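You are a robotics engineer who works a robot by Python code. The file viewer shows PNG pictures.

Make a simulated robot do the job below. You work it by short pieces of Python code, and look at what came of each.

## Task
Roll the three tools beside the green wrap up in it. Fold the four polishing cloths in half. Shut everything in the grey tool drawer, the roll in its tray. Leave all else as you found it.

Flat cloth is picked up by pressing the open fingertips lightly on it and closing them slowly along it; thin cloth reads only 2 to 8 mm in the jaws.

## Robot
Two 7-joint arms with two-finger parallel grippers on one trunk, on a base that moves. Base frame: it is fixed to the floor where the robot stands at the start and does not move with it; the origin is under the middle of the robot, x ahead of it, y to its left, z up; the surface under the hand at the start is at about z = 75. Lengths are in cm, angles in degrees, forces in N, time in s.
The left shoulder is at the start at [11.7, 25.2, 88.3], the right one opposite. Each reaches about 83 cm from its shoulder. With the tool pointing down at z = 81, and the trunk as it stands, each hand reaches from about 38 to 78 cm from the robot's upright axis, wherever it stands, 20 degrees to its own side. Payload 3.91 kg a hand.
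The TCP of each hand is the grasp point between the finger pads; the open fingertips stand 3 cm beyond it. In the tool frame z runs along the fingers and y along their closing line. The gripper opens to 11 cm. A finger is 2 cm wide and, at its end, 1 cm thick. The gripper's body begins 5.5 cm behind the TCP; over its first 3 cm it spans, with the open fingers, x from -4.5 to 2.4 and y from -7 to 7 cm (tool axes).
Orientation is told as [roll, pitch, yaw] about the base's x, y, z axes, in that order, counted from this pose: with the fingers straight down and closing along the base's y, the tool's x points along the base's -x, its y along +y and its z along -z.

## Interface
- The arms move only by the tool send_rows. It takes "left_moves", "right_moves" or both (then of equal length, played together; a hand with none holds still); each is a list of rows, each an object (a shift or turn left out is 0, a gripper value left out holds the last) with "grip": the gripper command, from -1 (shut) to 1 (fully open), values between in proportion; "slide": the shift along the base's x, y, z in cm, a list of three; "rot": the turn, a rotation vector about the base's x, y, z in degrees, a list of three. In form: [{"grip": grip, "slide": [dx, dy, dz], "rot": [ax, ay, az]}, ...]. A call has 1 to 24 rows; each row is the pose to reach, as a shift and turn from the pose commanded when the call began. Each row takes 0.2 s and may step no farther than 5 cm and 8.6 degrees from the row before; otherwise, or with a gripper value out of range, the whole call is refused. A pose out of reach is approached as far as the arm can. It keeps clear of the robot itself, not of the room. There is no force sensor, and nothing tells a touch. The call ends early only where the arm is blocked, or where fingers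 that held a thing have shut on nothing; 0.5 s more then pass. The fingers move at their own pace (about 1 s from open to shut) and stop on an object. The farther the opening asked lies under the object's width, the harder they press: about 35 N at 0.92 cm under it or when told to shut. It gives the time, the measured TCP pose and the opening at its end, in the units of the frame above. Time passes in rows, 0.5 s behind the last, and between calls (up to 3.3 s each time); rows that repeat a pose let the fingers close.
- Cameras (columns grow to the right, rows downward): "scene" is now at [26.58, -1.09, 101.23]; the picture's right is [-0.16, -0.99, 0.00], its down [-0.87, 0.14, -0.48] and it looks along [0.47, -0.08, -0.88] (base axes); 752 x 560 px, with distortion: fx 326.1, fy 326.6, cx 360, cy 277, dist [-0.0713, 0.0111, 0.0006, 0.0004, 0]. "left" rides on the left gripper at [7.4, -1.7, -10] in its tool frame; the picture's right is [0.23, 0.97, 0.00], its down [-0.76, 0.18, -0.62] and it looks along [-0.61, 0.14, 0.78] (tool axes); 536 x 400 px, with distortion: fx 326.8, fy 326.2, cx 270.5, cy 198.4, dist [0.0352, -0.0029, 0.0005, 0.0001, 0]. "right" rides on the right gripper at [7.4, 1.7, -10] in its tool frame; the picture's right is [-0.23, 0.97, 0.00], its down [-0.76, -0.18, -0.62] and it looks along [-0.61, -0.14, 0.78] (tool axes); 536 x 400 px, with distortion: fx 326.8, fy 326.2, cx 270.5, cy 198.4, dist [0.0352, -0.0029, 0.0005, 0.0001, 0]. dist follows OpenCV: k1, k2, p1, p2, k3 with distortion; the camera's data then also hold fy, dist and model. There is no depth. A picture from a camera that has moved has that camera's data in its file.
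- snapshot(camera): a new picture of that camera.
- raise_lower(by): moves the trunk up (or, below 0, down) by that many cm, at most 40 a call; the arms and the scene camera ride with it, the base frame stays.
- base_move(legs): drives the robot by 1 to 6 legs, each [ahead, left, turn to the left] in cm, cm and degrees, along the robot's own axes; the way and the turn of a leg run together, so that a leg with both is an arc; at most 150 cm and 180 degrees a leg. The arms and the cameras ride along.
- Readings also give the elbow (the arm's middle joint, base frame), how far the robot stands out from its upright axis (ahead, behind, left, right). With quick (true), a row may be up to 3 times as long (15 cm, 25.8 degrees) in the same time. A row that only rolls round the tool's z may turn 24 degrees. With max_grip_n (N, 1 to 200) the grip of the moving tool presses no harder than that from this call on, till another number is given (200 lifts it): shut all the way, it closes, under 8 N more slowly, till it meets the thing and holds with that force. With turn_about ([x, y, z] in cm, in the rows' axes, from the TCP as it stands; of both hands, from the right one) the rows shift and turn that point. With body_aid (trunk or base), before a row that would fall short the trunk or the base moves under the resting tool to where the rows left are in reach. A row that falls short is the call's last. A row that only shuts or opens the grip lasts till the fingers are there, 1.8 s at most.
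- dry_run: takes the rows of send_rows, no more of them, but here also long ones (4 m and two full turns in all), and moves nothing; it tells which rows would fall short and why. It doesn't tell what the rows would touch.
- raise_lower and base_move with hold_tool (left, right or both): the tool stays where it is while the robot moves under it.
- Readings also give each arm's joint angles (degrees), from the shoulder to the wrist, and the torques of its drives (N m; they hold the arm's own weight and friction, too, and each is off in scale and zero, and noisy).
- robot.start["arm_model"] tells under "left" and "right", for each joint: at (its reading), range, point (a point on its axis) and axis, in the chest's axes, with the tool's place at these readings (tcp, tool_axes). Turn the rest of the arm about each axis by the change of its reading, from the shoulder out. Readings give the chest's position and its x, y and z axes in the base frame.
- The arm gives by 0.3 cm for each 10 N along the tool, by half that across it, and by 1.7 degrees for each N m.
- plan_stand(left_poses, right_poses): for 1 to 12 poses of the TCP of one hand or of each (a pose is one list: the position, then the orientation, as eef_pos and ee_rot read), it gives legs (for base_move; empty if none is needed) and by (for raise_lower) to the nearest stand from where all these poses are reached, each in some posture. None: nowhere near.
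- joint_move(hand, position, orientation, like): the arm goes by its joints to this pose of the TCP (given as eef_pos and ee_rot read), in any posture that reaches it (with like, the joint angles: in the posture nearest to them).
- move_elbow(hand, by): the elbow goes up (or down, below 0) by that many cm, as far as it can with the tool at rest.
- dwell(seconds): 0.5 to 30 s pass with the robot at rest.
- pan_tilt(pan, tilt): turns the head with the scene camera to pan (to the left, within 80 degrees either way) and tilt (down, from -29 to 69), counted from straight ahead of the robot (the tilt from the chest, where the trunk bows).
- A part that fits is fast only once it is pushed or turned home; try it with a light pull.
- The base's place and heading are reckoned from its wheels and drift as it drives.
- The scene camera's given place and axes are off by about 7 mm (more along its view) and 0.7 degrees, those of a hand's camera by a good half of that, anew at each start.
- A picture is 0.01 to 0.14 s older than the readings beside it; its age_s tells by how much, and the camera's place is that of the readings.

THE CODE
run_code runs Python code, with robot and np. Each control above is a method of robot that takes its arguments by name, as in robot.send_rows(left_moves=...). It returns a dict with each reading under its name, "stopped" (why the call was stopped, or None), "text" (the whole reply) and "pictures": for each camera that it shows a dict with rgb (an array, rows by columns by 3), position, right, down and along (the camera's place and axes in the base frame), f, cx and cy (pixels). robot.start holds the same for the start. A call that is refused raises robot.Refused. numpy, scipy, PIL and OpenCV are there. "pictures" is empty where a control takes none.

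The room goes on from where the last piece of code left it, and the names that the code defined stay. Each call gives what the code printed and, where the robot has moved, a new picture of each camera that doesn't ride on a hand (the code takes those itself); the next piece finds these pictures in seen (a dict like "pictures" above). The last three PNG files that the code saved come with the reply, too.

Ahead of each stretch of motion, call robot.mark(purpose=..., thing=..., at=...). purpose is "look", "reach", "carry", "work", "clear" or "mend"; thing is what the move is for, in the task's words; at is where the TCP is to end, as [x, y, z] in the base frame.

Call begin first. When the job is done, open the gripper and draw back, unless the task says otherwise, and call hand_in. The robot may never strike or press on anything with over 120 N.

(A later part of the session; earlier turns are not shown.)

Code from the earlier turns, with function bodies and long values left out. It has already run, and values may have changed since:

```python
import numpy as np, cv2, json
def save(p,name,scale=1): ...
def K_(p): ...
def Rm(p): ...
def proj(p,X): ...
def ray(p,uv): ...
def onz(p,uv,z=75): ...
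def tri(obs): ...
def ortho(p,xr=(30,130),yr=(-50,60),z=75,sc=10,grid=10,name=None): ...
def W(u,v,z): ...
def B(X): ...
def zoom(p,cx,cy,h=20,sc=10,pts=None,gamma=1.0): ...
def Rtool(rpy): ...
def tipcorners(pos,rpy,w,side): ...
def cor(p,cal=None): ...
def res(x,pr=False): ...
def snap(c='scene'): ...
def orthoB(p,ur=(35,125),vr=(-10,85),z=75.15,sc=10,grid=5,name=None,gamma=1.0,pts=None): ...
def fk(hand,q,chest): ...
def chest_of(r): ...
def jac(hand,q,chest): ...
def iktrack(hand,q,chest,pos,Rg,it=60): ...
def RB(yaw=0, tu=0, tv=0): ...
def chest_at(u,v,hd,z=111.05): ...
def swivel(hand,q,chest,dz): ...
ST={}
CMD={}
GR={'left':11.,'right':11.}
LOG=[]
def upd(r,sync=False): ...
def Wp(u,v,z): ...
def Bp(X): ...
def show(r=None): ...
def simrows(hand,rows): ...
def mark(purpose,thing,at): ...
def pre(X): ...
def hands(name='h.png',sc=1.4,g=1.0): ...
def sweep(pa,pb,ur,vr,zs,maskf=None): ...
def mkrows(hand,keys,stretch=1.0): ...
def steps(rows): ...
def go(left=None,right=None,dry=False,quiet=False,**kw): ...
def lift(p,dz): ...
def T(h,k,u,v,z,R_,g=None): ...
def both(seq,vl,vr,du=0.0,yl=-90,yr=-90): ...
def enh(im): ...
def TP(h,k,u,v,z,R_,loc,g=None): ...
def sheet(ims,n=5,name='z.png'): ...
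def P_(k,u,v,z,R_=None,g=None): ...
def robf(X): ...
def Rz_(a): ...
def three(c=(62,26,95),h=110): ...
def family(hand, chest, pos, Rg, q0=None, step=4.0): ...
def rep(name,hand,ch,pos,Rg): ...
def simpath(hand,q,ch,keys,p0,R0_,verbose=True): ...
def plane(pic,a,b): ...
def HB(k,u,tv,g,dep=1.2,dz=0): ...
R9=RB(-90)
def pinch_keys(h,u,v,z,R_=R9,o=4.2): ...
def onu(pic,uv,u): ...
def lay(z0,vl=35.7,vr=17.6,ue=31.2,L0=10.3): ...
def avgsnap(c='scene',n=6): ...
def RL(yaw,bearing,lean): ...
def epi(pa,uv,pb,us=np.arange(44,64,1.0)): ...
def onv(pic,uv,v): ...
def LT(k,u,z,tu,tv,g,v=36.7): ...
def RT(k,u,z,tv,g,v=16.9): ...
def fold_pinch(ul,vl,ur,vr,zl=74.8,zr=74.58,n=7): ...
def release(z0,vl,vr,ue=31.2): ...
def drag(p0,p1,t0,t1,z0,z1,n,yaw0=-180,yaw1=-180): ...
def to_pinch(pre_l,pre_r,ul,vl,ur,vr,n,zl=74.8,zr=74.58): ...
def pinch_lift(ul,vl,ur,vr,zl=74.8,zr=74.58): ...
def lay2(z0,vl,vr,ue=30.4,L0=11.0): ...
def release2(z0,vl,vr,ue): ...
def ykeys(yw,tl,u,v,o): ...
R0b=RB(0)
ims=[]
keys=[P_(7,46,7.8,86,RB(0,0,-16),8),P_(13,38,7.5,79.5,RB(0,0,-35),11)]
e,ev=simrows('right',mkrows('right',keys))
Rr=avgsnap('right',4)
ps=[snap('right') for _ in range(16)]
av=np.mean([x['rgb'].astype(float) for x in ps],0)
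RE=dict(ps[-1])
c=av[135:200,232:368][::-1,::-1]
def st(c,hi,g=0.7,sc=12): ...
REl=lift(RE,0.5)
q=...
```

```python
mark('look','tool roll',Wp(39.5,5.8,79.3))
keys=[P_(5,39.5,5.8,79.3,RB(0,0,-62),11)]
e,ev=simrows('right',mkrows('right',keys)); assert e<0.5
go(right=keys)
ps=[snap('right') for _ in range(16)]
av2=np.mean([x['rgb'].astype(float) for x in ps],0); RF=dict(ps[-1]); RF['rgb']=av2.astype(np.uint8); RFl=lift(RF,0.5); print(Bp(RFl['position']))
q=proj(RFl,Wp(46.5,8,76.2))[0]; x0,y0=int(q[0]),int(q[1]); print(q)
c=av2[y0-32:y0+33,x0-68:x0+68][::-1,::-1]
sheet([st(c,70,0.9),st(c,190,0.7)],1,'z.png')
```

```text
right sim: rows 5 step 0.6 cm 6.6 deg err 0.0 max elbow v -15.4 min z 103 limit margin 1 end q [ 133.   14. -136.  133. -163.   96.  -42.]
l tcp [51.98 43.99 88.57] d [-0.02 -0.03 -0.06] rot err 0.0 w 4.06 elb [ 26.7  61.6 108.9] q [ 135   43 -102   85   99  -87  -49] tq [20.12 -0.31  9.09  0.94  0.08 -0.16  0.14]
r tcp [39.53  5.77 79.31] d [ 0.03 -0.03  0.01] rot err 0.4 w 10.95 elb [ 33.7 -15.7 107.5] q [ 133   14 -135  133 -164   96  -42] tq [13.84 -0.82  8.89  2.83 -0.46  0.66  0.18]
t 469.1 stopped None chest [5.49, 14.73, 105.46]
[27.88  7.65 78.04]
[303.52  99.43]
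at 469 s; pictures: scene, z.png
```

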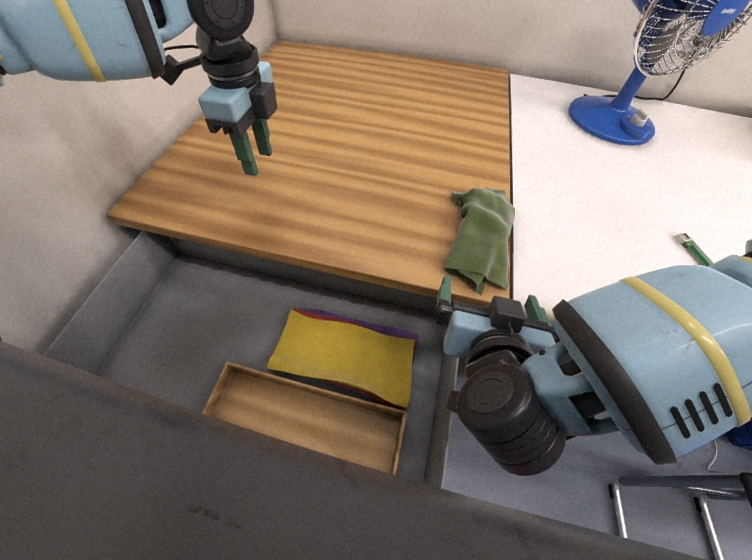

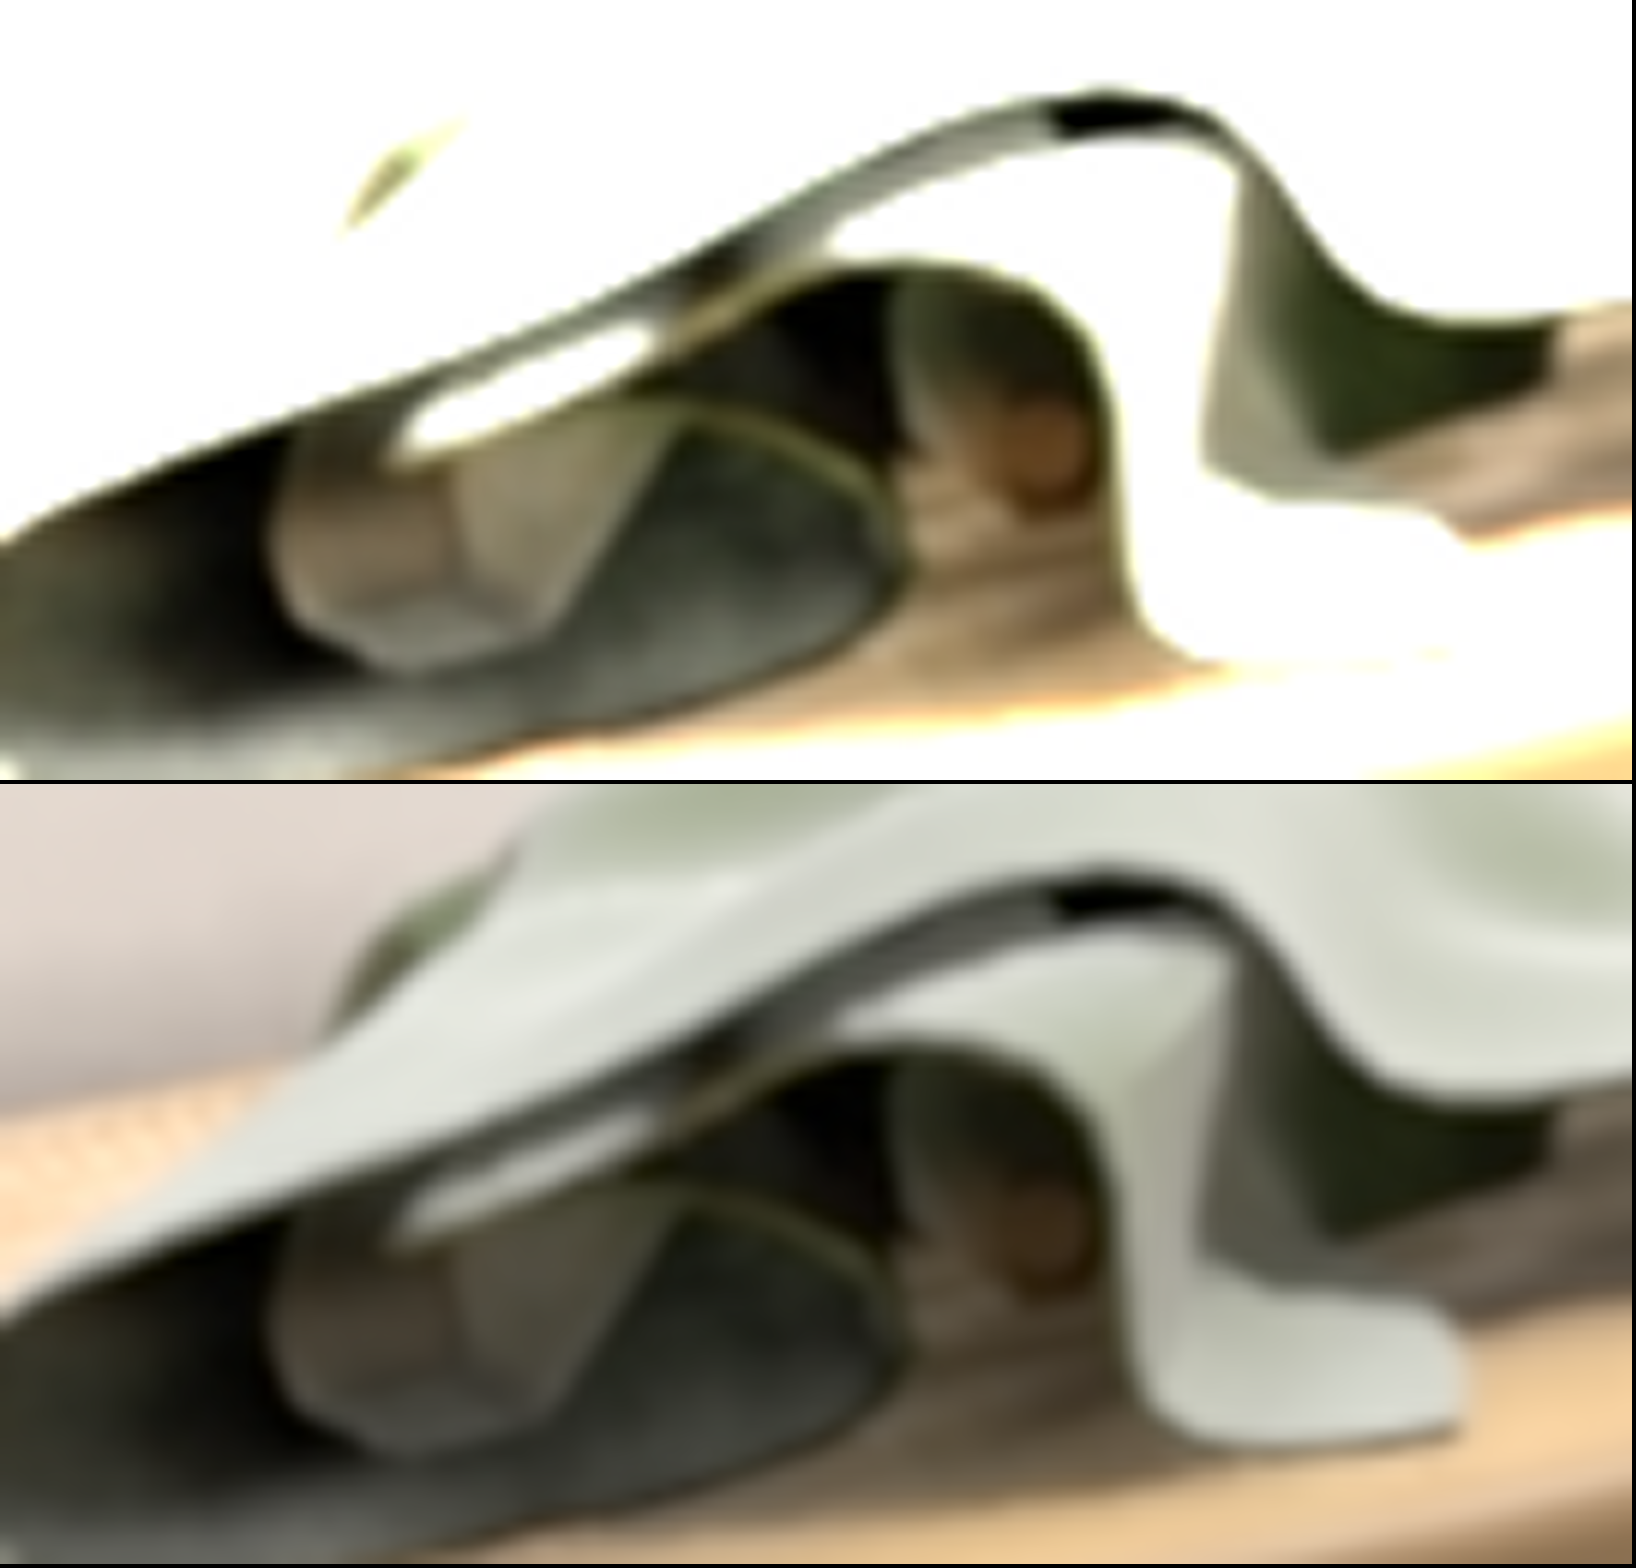

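```python
mark('mend','grey tool drawer',Wp(37,7.25,71.6))
keys=[P_(7,31,7.1,79.5,RB(0,0,-22),6.5),P_(11,27.3,7.25,75.5,RB(0,0,-3),4),P_(14,27,7.25,71.7,R0b,2.6),P_(17,27,7.25,71.6,R0b,0)]
e,ev=simrows('right',mkrows('right',keys)); assert e<0.5
go(right=keys,dry=True)
go(right=keys,max_grip_n=20)
assert ST['right_width']>0.15
go(right=[P_(10,37.3,7.25,71.6,R0b,0)])
```

```text
right sim: rows 17 step 1.6 cm 6.5 deg err 0.0 max elbow v -18.3 min z 99 limit margin 2 end q [ 116.   27. -110.  127. -110.   76.  -76.]
right sim: rows 17 step 1.6 cm 6.5 deg err 0.0 max elbow v -18.3 min z 99 limit margin 2 end q [ 116.   27. -110.  127. -110.   76.  -76.]
dry: every row is in reach
l tcp [52.   44.02 88.64] d [0.   0.   0.01] rot err 0.0 w 4.06 elb [ 26.7  61.6 109. ] q [ 135   43 -102   85   99  -86  -49] tq [18.84 -0.86  8.69  0.4   0.02 -0.15  0.08]
r tcp [26.99  7.41 71.68] d [-0.01  0.16  0.08] rot err 0.7 w 0.39 elb [ 32.7 -19.8 104.5] q [ 126   22 -121  127 -107   64  -72] tq [12.5  -0.24  7.33  2.87  0.54  0.67  0.36]
t 473.6 stopped None chest [5.49, 14.77, 105.61]
l tcp [51.98 44.03 88.66] d [-0.02  0.01  0.03] rot err 0.0 w 4.06 elb [ 26.7  61.6 109.1] q [ 134   43 -102   85   99  -86  -49] tq [18.53 -0.85  8.83  0.61  0.09 -0.1   0.14]
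r tcp [36.99  7.42 71.54] d [-0.31  0.17 -0.06] rot err 1.0 w 0.39 elb [ 32.7 -19.8 104.7] q [ 126   23 -118  108  -96   63  -94] tq [16.75  0.56  9.92 -1.47 -0.86  1.01  0.29]
t 476.0 stopped None chest [5.46, 14.81, 105.7]
at 476 s; pictures: scene
```

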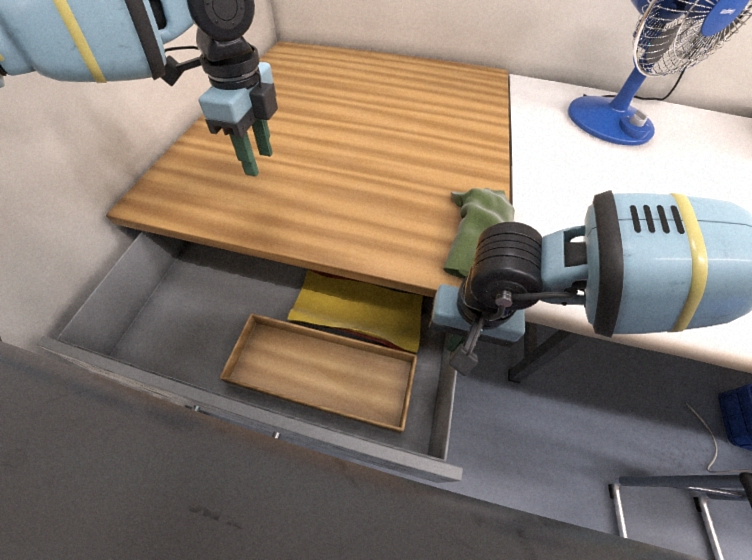

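```python
mark('mend','green wrap',Wp(49,3.5,78))
keys=[P_(2,37,7.35,71.7,R0b,2.6),P_(6,37.3,7.2,79.5,RB(-8),4.2),P_(12,44,5,83,RB(-55),4.2),T('right',17,49,3.5,78.5,R9,4.2)]
e,ev=simrows('right',mkrows('right',keys)); assert e<0.5
go(right=keys,max_grip_n=25)
Rr=snap('right'); S=snap()
save(zoom(Rr,268,200,h=265,sc=2,gamma=0.7)[130:930],'h.png')
orthoB(lift(Rr,0.5),ur=(41,61),vr=(-3,15),z=75.5,sc=40,grid=1,gamma=0.7,name='o.png')
```

```text
right sim: rows 17 step 2.6 cm 9.4 deg err 0.0 max elbow v -19.7 min z 105 limit margin 28 end q [ 135.   24. -115.   89.  -78.   70.  -30.]
l tcp [51.99 43.99 88.65] d [-0.   -0.02  0.02] rot err 0.0 w 4.06 elb [ 26.7  61.6 109.1] q [ 134   43 -102   85   99  -86  -49] tq [18.71 -0.86  8.5   0.78  0.02 -0.13  0.15]
r tcp [49.05  3.54 81.07] d [0.05 0.04 0.04] rot err 0.3 w 4.23 elb [ 32.1 -20.4 109.7] q [ 135   24 -115   88  -78   71  -30] tq [16.65 -1.31 10.97 -0.2   0.11 -0.13  0.18]
t 480.5 stopped None chest [5.45, 14.75, 105.75]
at 480 s; pictures: scene, h.png, o.png
```

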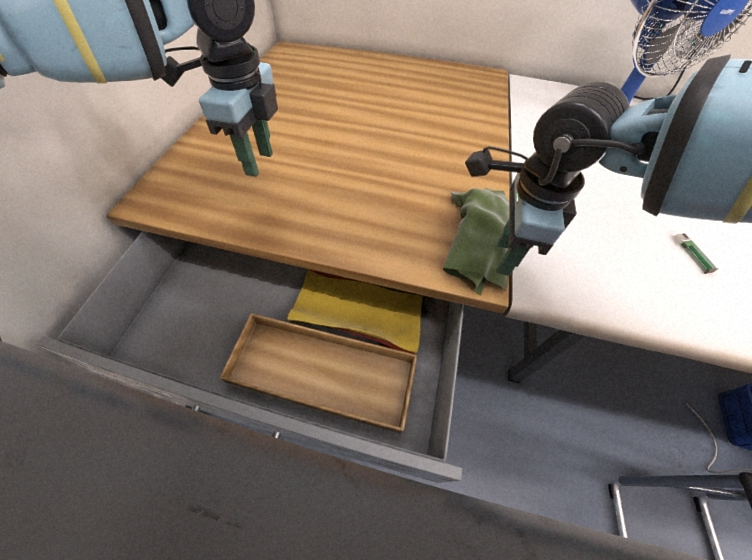

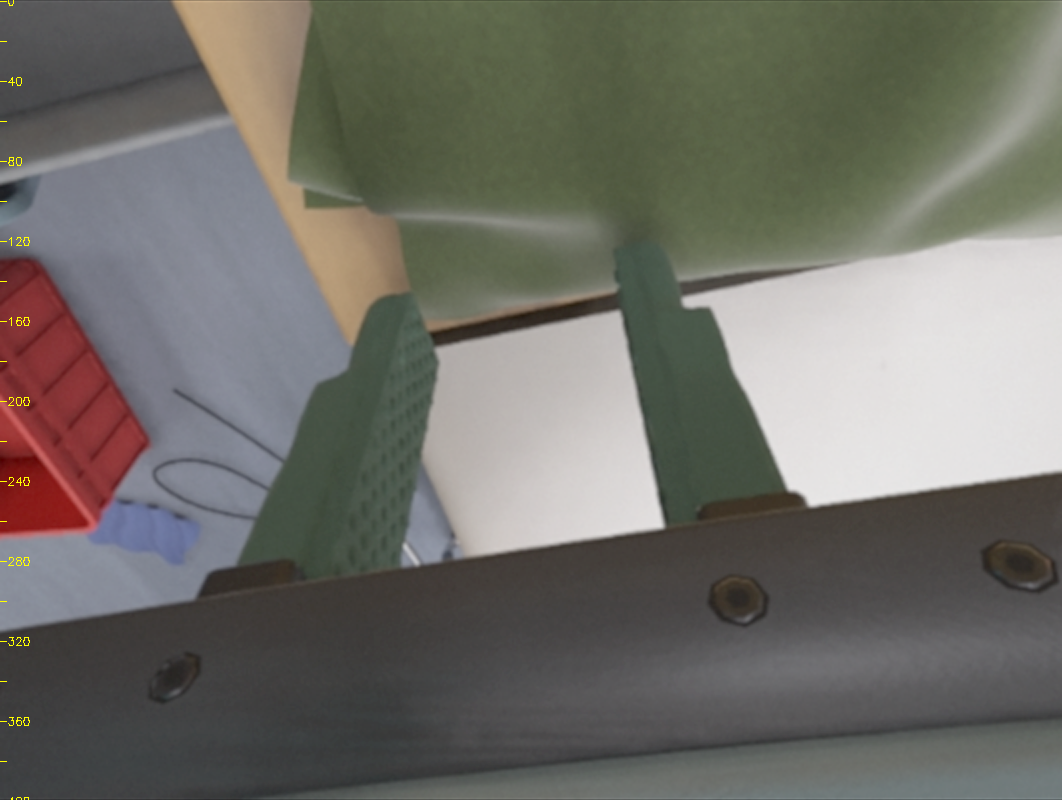

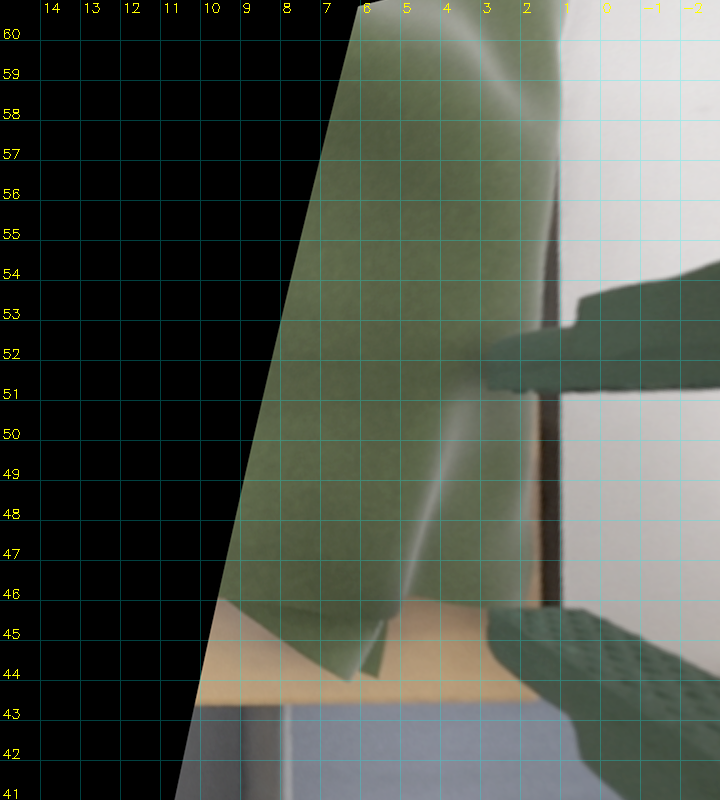

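```python
go(right=[T('right',3,49,3.4,75.6,R9,4.2),T('right',5,49,3.4,74.65,R9,4.2)])
dr=ST['right_eef_pos'][2]-CMD['right'][0][2]; print(dr)
assert 0.1<dr<0.9
zr=74.65-(0.42-dr)
go(right=pinch_keys('right',49,3.4,zr),max_grip_n=25)
Rr=snap('right'); S=snap()
save(zoom(Rr,268,200,h=265,sc=2,gamma=0.7)[130:930],'h.png')
```

```text
l tcp [51.92 43.98 88.71] d [-0.07 -0.03  0.08] rot err 0.1 w 4.06 elb [ 26.7  61.6 109.1] q [ 134   43 -102   85   99  -86  -49] tq [18.39 -0.94  8.79  0.64 -0.03 -0.05  0.09]
r tcp [49.    3.43 77.63] d [-0.    0.03  0.45] rot err 0.2 w 4.23 elb [ 32.5 -20.  108.1] q [ 132   23 -117   88  -80   67  -29] tq [13.69 -1.24  8.17  0.2   0.2  -0.37  0.21]
t 481.7 stopped None chest [5.36, 14.78, 105.69]
0.44999999999998863
l tcp [51.95 43.99 88.67] d [-0.04 -0.03  0.04] rot err 0.1 w 4.06 elb [ 26.7  61.6 109.1] q [ 134   43 -102   85   99  -86  -49] tq [18.78 -1.04  8.24  0.56  0.   -0.11  0.14]
r tcp [49.02  3.39 77.62] d [ 0.02 -0.01  0.41] rot err 0.2 w 0.22 elb [ 32.5 -20.  108.1] q [ 132   23 -117   88  -80   67  -29] tq [13.74 -1.66  7.9   0.47  0.4  -0.19  0.25]
t 485.9 stopped None chest [5.41, 14.76, 105.68]
at 486 s; pictures: scene, h.png
```

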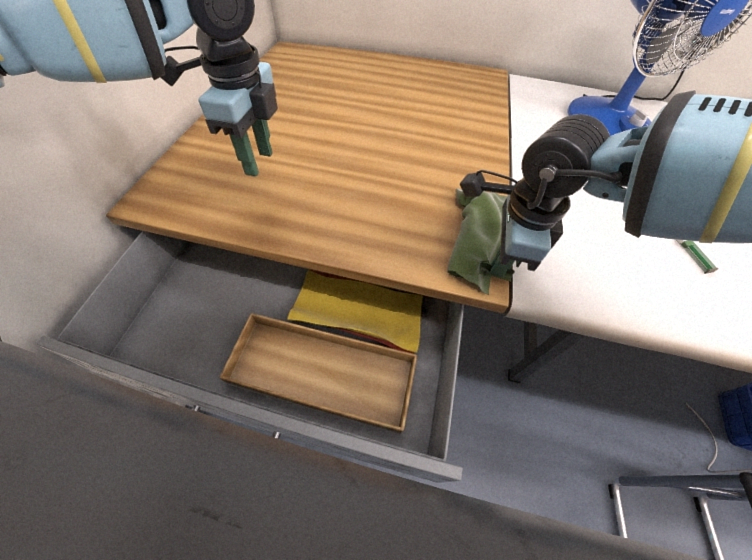

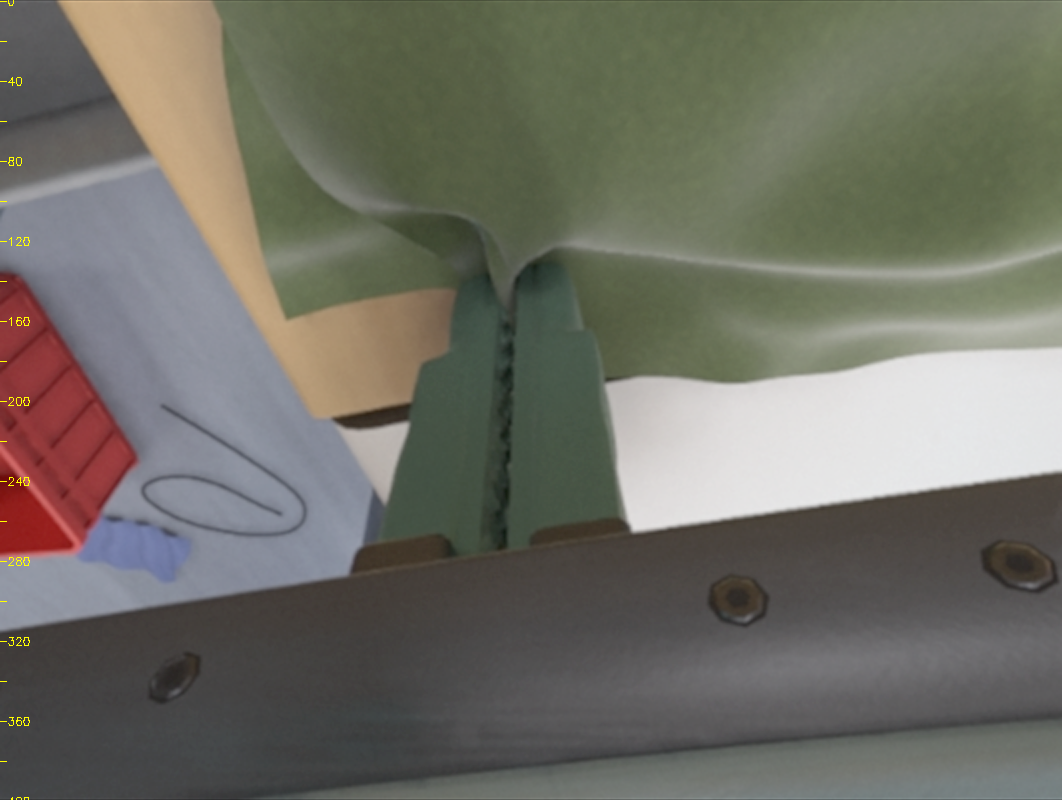

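```python
go(right=[T('right',4,49.3,4.5,79,R9,0),T('right',10,51,11,85,R9,0),T('right',15,53,16,89,RB(-90,0,-4),0)])
S=avgsnap(n=3); Rr=snap('right'); L=snap('left')
save(enh(zoom(S,465,220,h=85,sc=5,gamma=0.7)),'s.png')
sheet([zoom(x,268,200,h=265,sc=1.5,gamma=0.7)[95:700] for x in (L,Rr)],2,'h.png')
```

```text
l tcp [51.99 44.   88.65] d [-0.01 -0.01  0.02] rot err 0.0 w 4.06 elb [ 26.7  61.6 109.2] q [ 134   43 -102   85   99  -86  -49] tq [18.79 -0.41  8.9   0.52 -0.01 -0.1   0.08]
r tcp [52.75 16.07 91.54] d [-0.04  0.07  0.02] rot err 0.1 w 0.22 elb [ 33.2  -8.6 113.5] q [ 140    4 -108   66  -71   80  -31] tq [17.92  0.7  10.63 -1.76  0.1  -0.11  0.19]
t 489.6 stopped None chest [5.46, 14.78, 105.77]
at 490 s; pictures: scene, s.png, h.png
```

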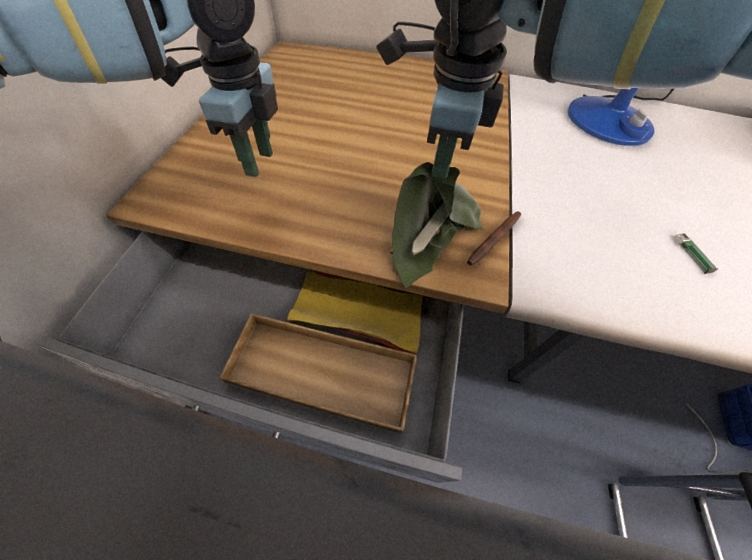

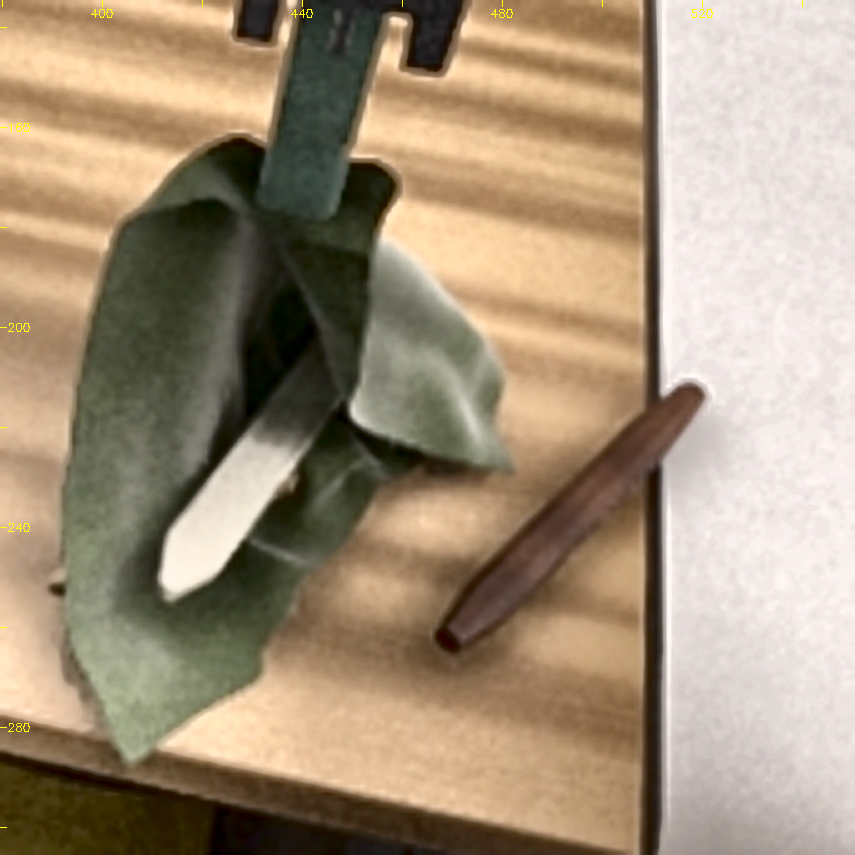

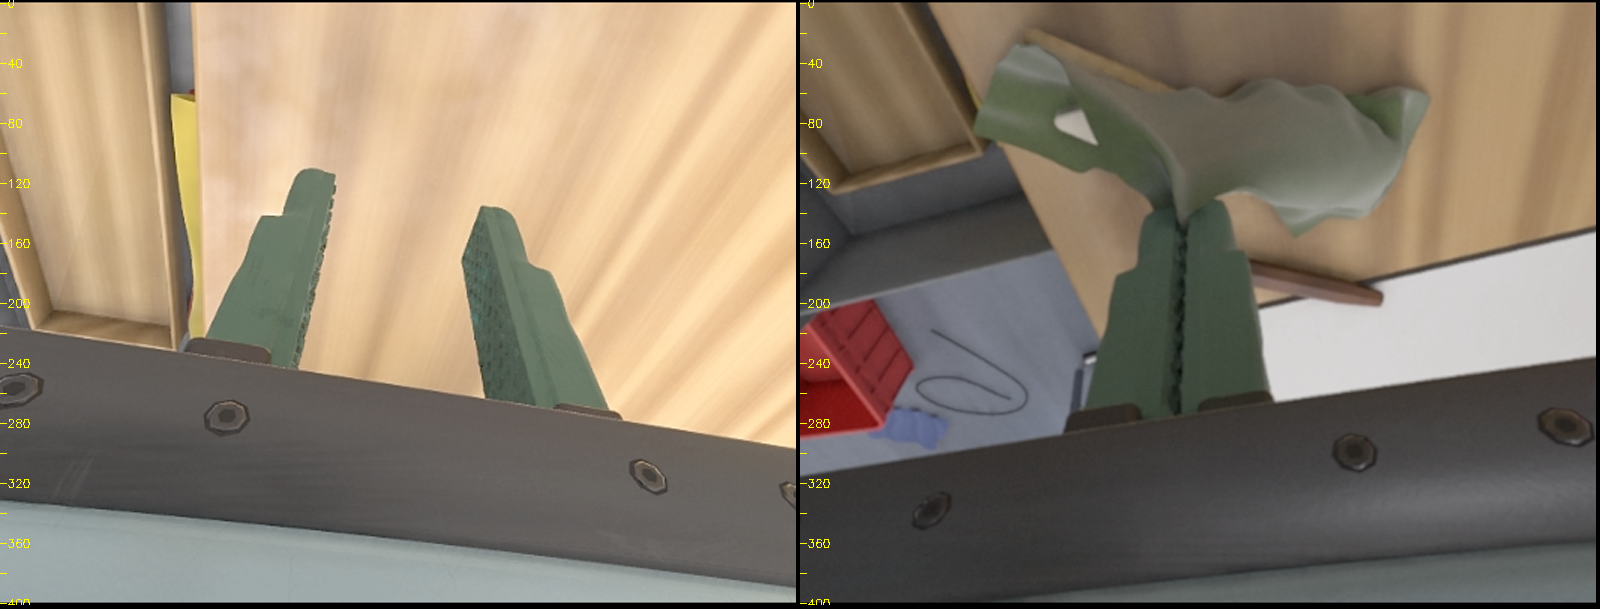

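```python
go(right=[T('right',7,54.5,13.5,95,RB(-90,0,-7),0),T('right',13,55.5,12,100,RB(-90,0,-10),0)])
S=avgsnap(n=3); Rr=snap('right'); L=snap('left')
save(enh(zoom(S,465,180,h=110,sc=4,gamma=0.7)),'s.png')
sheet([zoom(x,268,200,h=265,sc=1.5,gamma=0.7)[95:700] for x in (L,Rr)],2,'h.png')
```

```text
l tcp [51.99 44.   88.64] d [-0.01 -0.01  0.01] rot err 0.0 w 4.06 elb [ 26.7  61.7 109.1] q [ 134   43 -102   85   99  -86  -49] tq [18.71 -1.28  8.78  0.62  0.03 -0.09  0.12]
r tcp [ 54.98  12.03 102.5 ] d [0.   0.03 0.02] rot err 0.2 w 0.22 elb [ 31.2 -11.  118.7] q [ 150    8 -105   64  -70   86  -37] tq [17.29 -0.29  9.4  -2.68  0.04 -0.11  0.19]
t 493.3 stopped None chest [5.47, 14.74, 105.64]
at 495 s; pictures: scene, s.png, h.png
```

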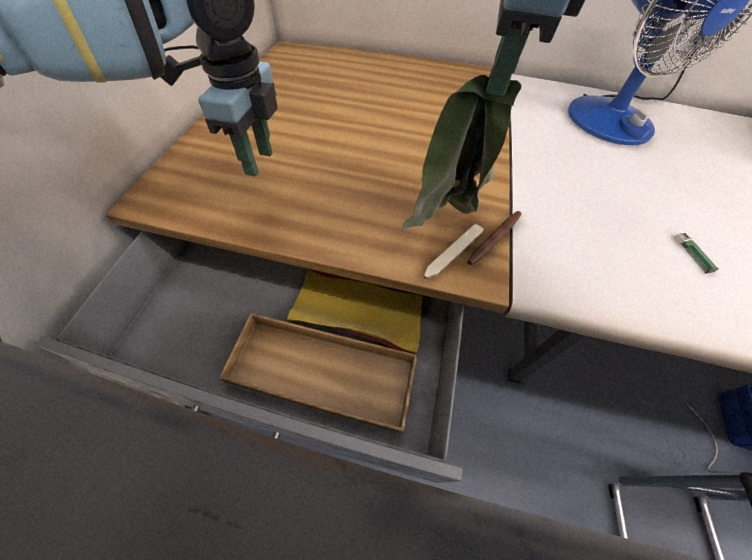

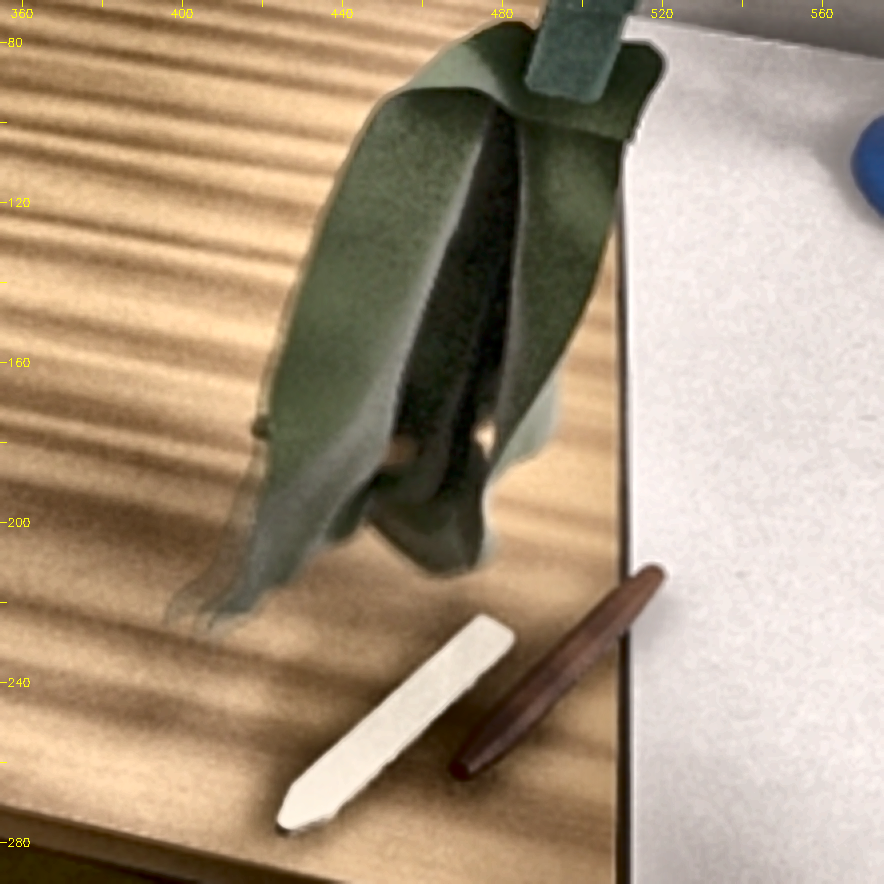

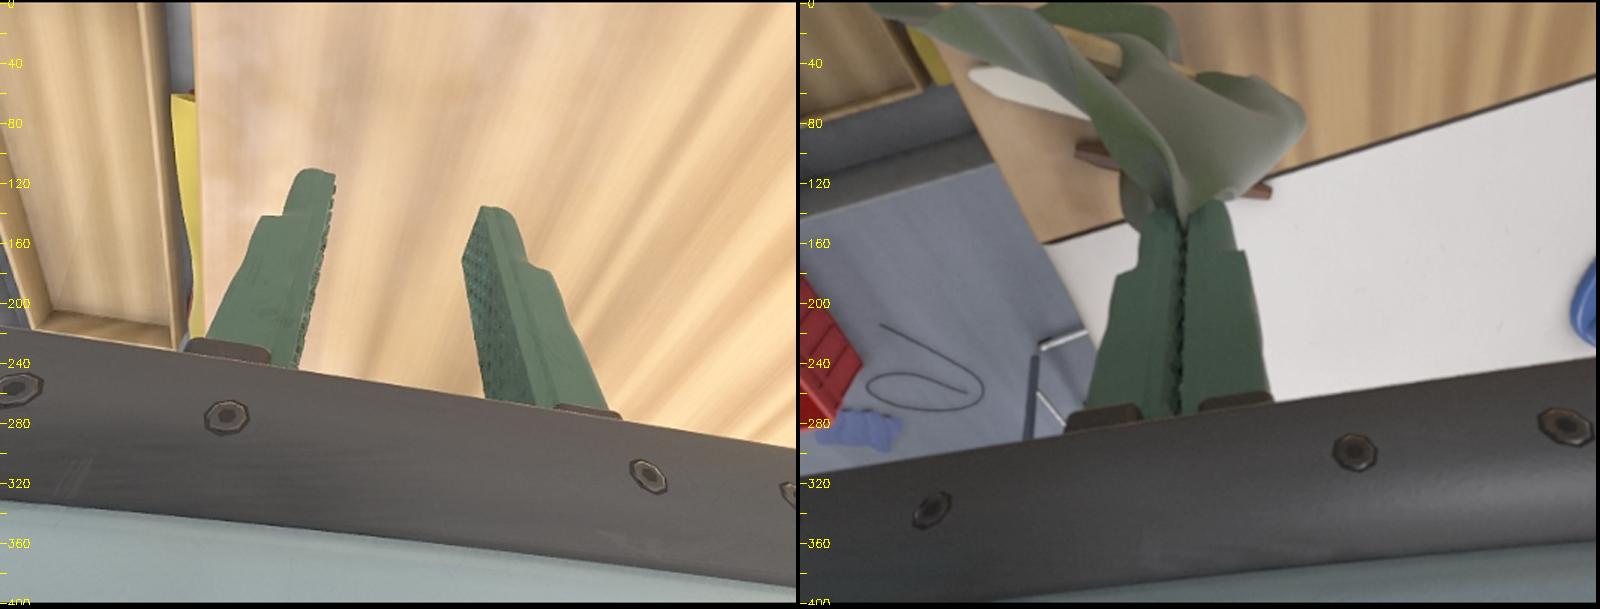

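```python
S=avgsnap(n=4); Rr=avgsnap('right',3); Rl=lift(Rr,0.5)
sheet([enh(zoom(S,455,170,h=60,sc=7,gamma=0.5)),zoom(Rl,210,50,h=105,sc=4,gamma=0.6)],2,'z.png')
```

```text
at 497 s; pictures: z.png
```

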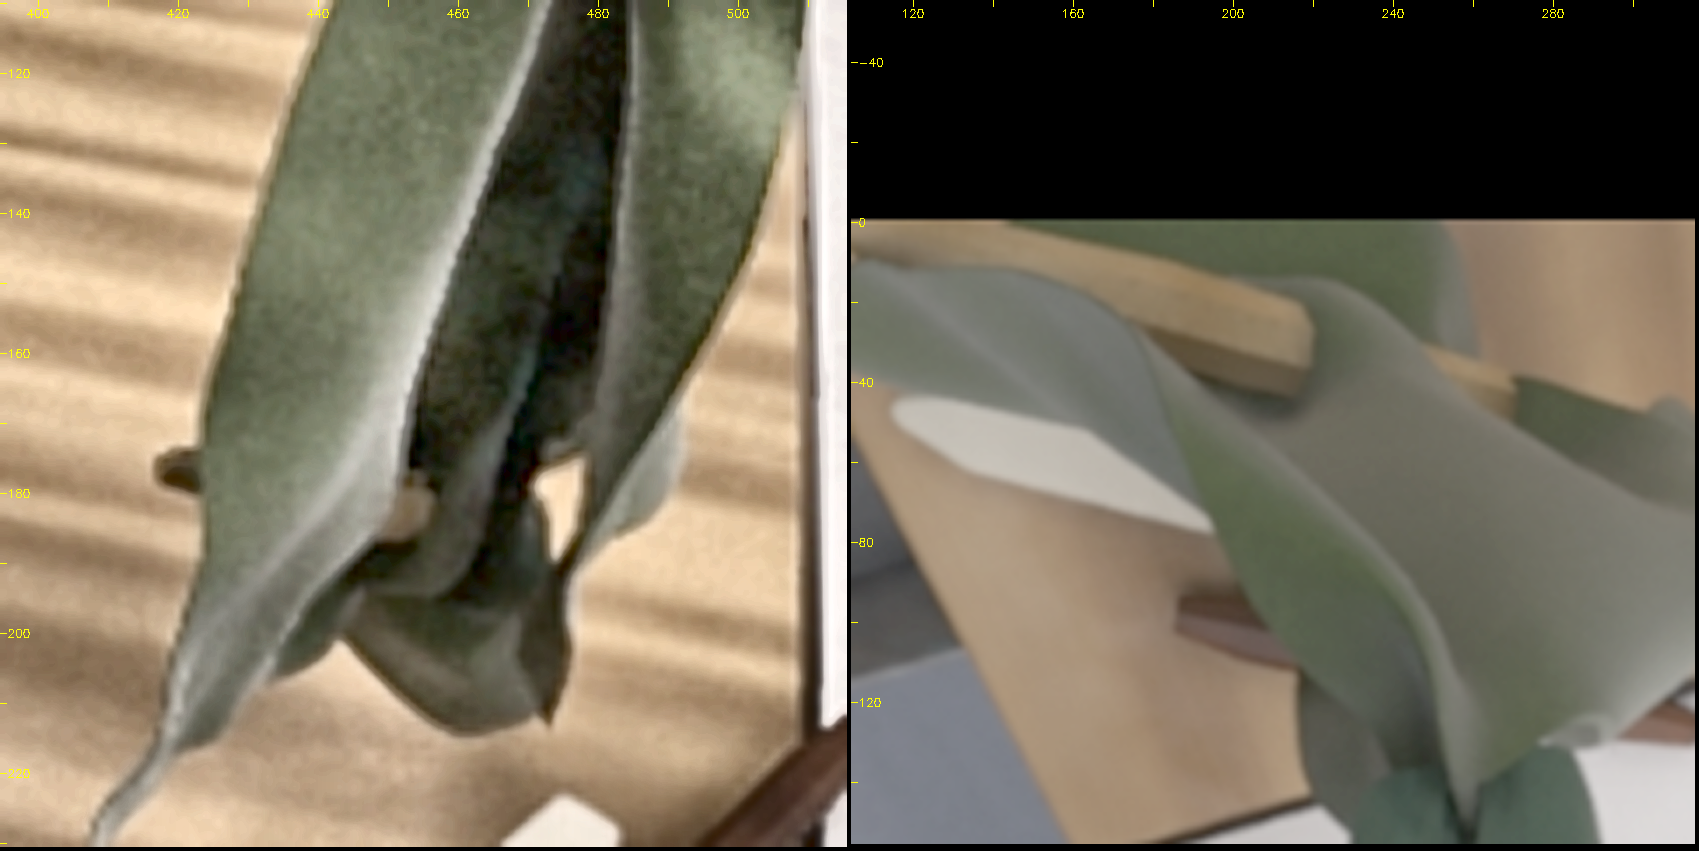

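```python
n_,d_=plane(Rl,(130,7),(268,43))
def hit(pic,uv,n_,d_):
    o=pic['position']; d=ray(pic,uv)[0]; return o+d*(d_-n_@o)/(n_@d)
A_=hit(S,(417.5,176.5),n_,d_); B_=hit(S,(455,182.5),n_,d_); print(Bp(A_),Bp(B_),np.linalg.norm(A_-B_),proj(Rl,A_),proj(Rl,B_))
X,e=tri([(S,(456,182.5)),(Rl,(219,32))]); print(Bp(X),e)
X,e=tri([(S,(408,230)),(Rl,(50,5))]); print('corner?',Bp(X),e)
save(zoom(Rl,200,80,h=200,sc=3,gamma=0.6)[330:900],'h.png')
```

```text
[48.93 18.8  90.84] [57.49 13.23 84.25] 12.15358422187725 [[84.91 -5.16]] [[253.04  39.15]]
[55.1  13.98 86.06] [array([-4.7, -0.2]), array([ 3.3, 10.1])]
corner? [44.88 18.65 85.05] [array([-0.7, -0.1]), array([1. , 1.6])]
at 497 s; pictures: h.png
```

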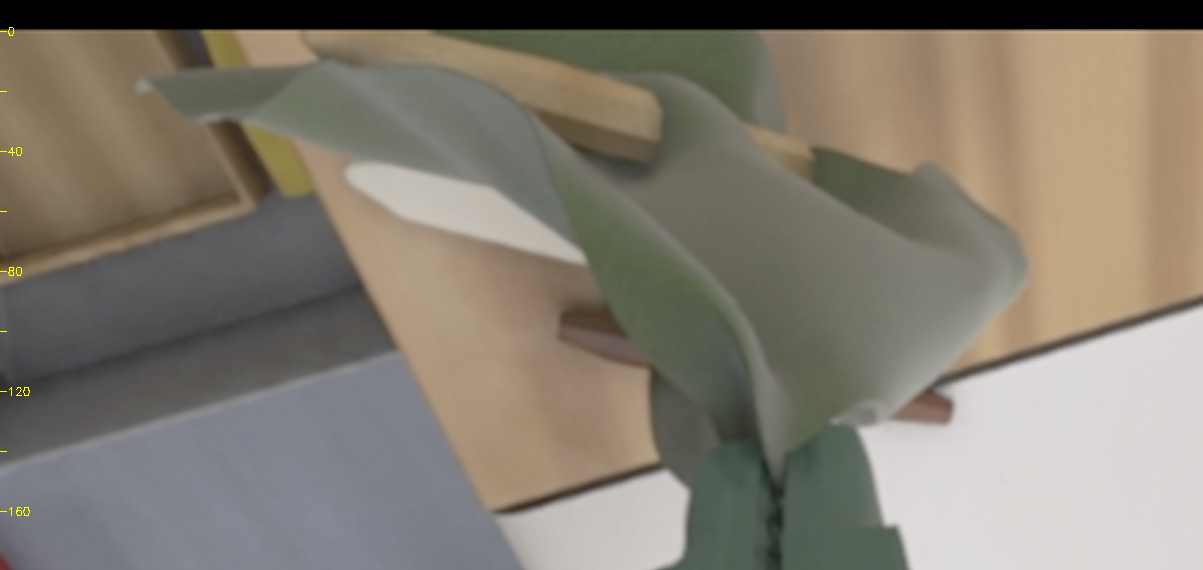

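```python
X,e=tri([(S,(417.5,176.5)),(Rl,(102,4))]); print('tip',Bp(X),e)
mark('mend','light wooden tool',Wp(52.4,16.7,88))
Rs=RL(-219,-39,48); print(B(Rs[:,2]),B(Rs[:,0]))
keys=[P_(9,47,33,94,RL(-160,-39,26),4.2),P_(17,45.5,23,95.5,Rs,4.2)]
go(left=keys,dry=True)
```

```text
tip [49.42 18.53 90.47] [array([2.3, 0.3]), array([-3.3, -6.3])]
[ 0.58 -0.47 -0.67] [ 0.52 -0.42  0.74]
left sim: rows 20 step 1.5 cm 8.1 deg err 0.0 max elbow v 64.4 min z 109 limit margin 19 end q [ 136.   43.  -97.  125.   60.  -53. -124.]
dry: every row is in reach
at 497 s; pictures: scene
```

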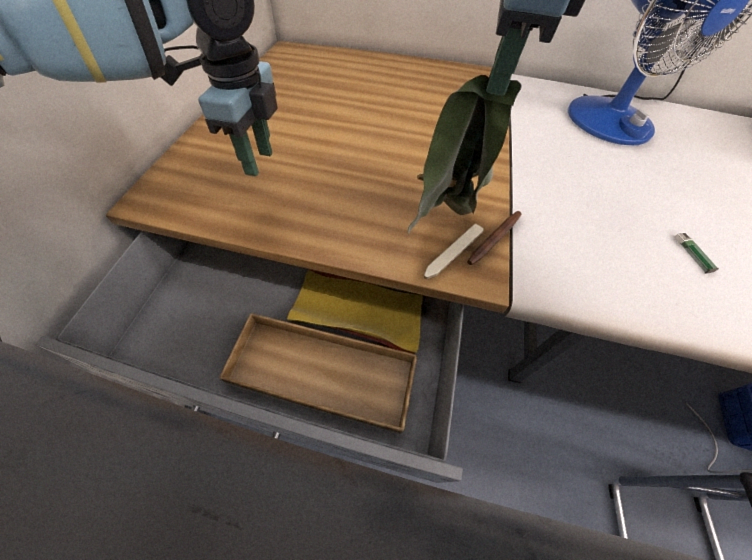

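```python
go(left=keys)
S=snap(); L=snap('left'); Rr=snap('right')
save(zoom(L,268,200,h=265,sc=2,gamma=0.65)[130:930],'h.png')
save(enh(zoom(S,440,160,h=110,sc=4,gamma=0.6)),'s.png')
```

```text
l tcp [45.53 22.99 95.54] d [ 0.03 -0.01  0.04] rot err 0.3 w 4.06 elb [ 26.6  61.7 109.5] q [ 135   44  -96  125   60  -54 -125] tq [15.33  0.29  8.86  0.83 -0.52  0.42  0.08]
r tcp [ 54.97  12.02 102.49] d [-0.01  0.02  0.01] rot err 0.2 w 0.22 elb [ 31.2 -11.  118.7] q [ 150    8 -105   64  -70   86  -37] tq [17.49  0.61  9.38 -2.39  0.07 -0.14  0.19]
t 501.1 stopped None chest [5.46, 14.74, 105.66]
at 501 s; pictures: scene, h.png, s.png
```

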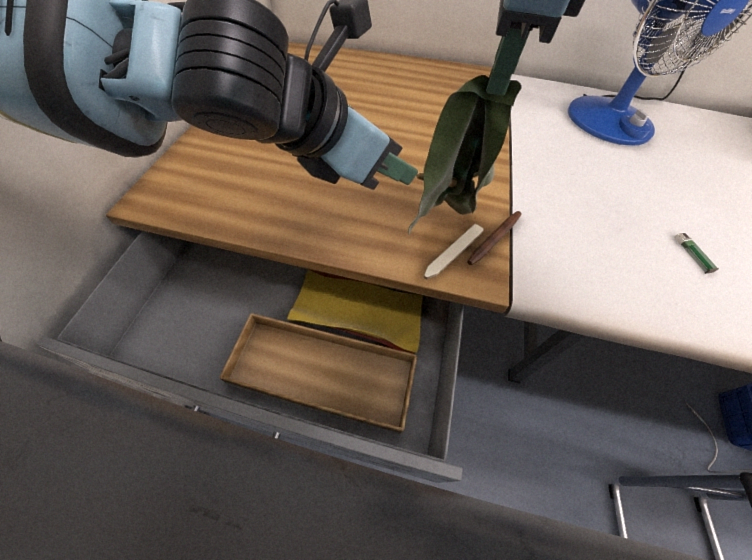

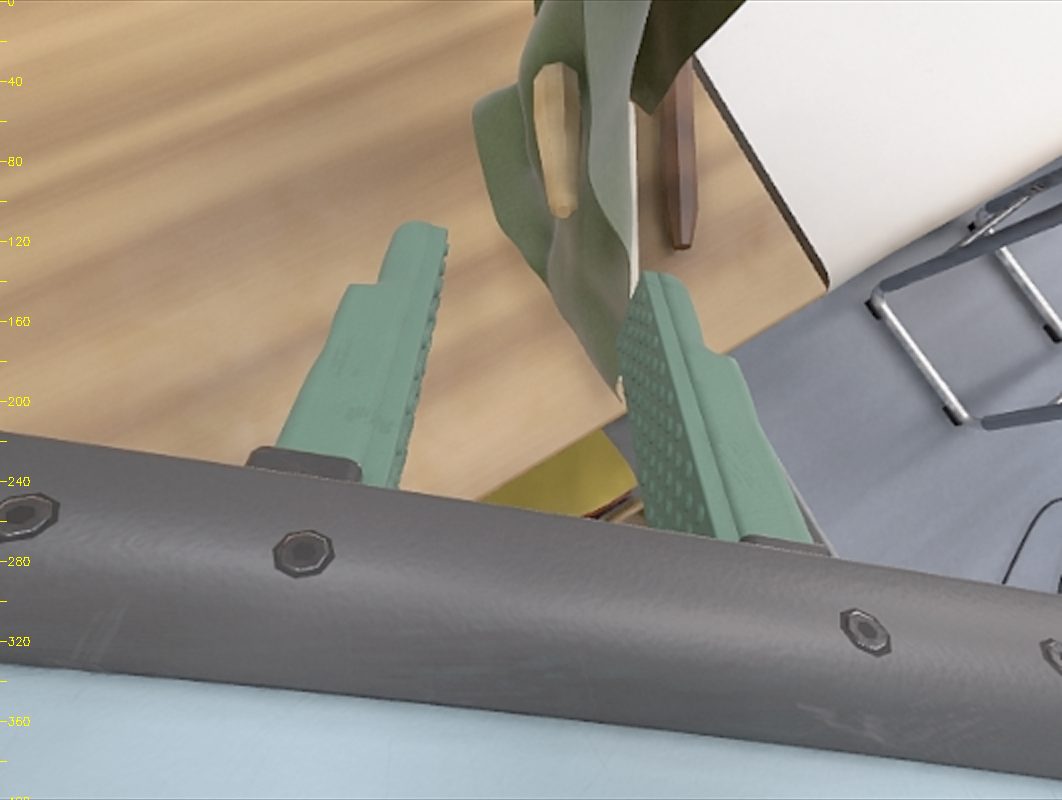

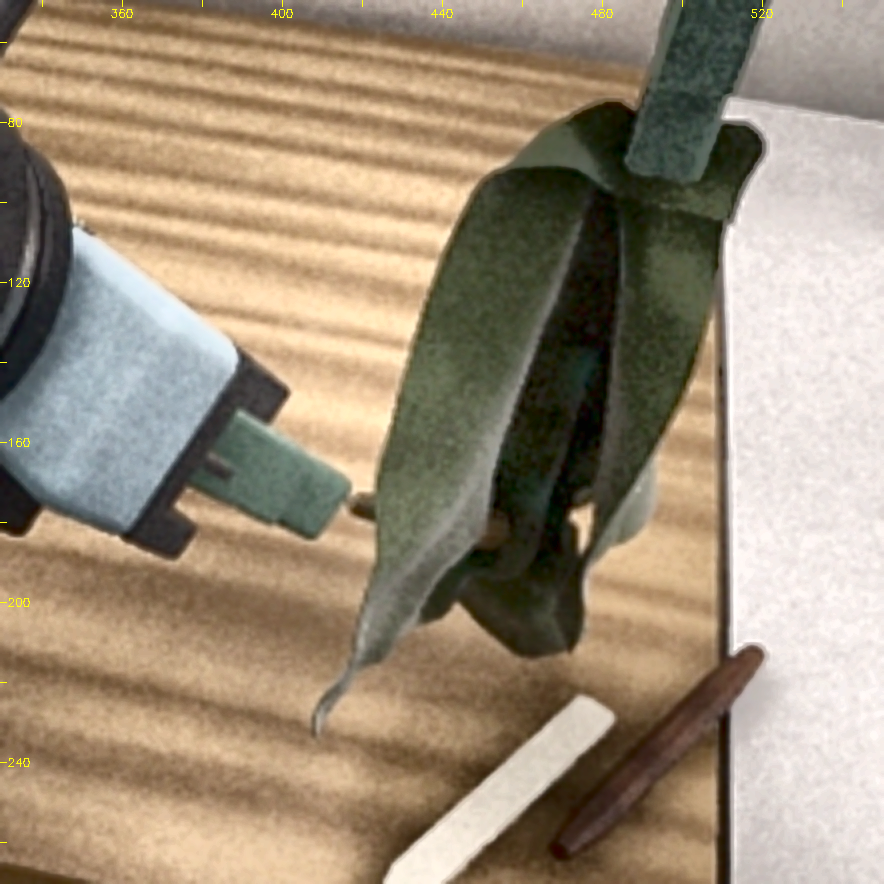

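```python
Rl=lift(Rr,0.5)
sheet([zoom(L,290,75,h=70,sc=6,gamma=0.6),zoom(Rl,170,30,h=105,sc=4,gamma=0.6)],2,'z.png')
Xt,e=tri([(S,(417.5,175.5)),(L,(284,105)),(Rl,(102,4))]); print('tip',Bp(Xt),e)
Xe,e=tri([(L,(280.5,36)),(Rl,(218,30))]); print('entry',Bp(Xe),e,proj(S,Xe))
dd=(Xe-Xt)/np.linalg.norm(Xe-Xt); print(B(dd),np.linalg.norm(Xe-Xt),np.degrees(np.arctan2(B(dd)[1],B(dd)[0])))
```

```text
tip [49.49 18.63 90.51] [array([1.5, 0.8]), array([ 3.3, -1.8]), array([-3.3, -9. ])]
entry [55.05 14.92 86.76] [array([-0., -0.]), array([ 0., -0.])] [[446.   177.67]]
[ 0.73 -0.48 -0.49] 7.66203341403819 -33.75945956068315
at 501 s; pictures: z.png
```

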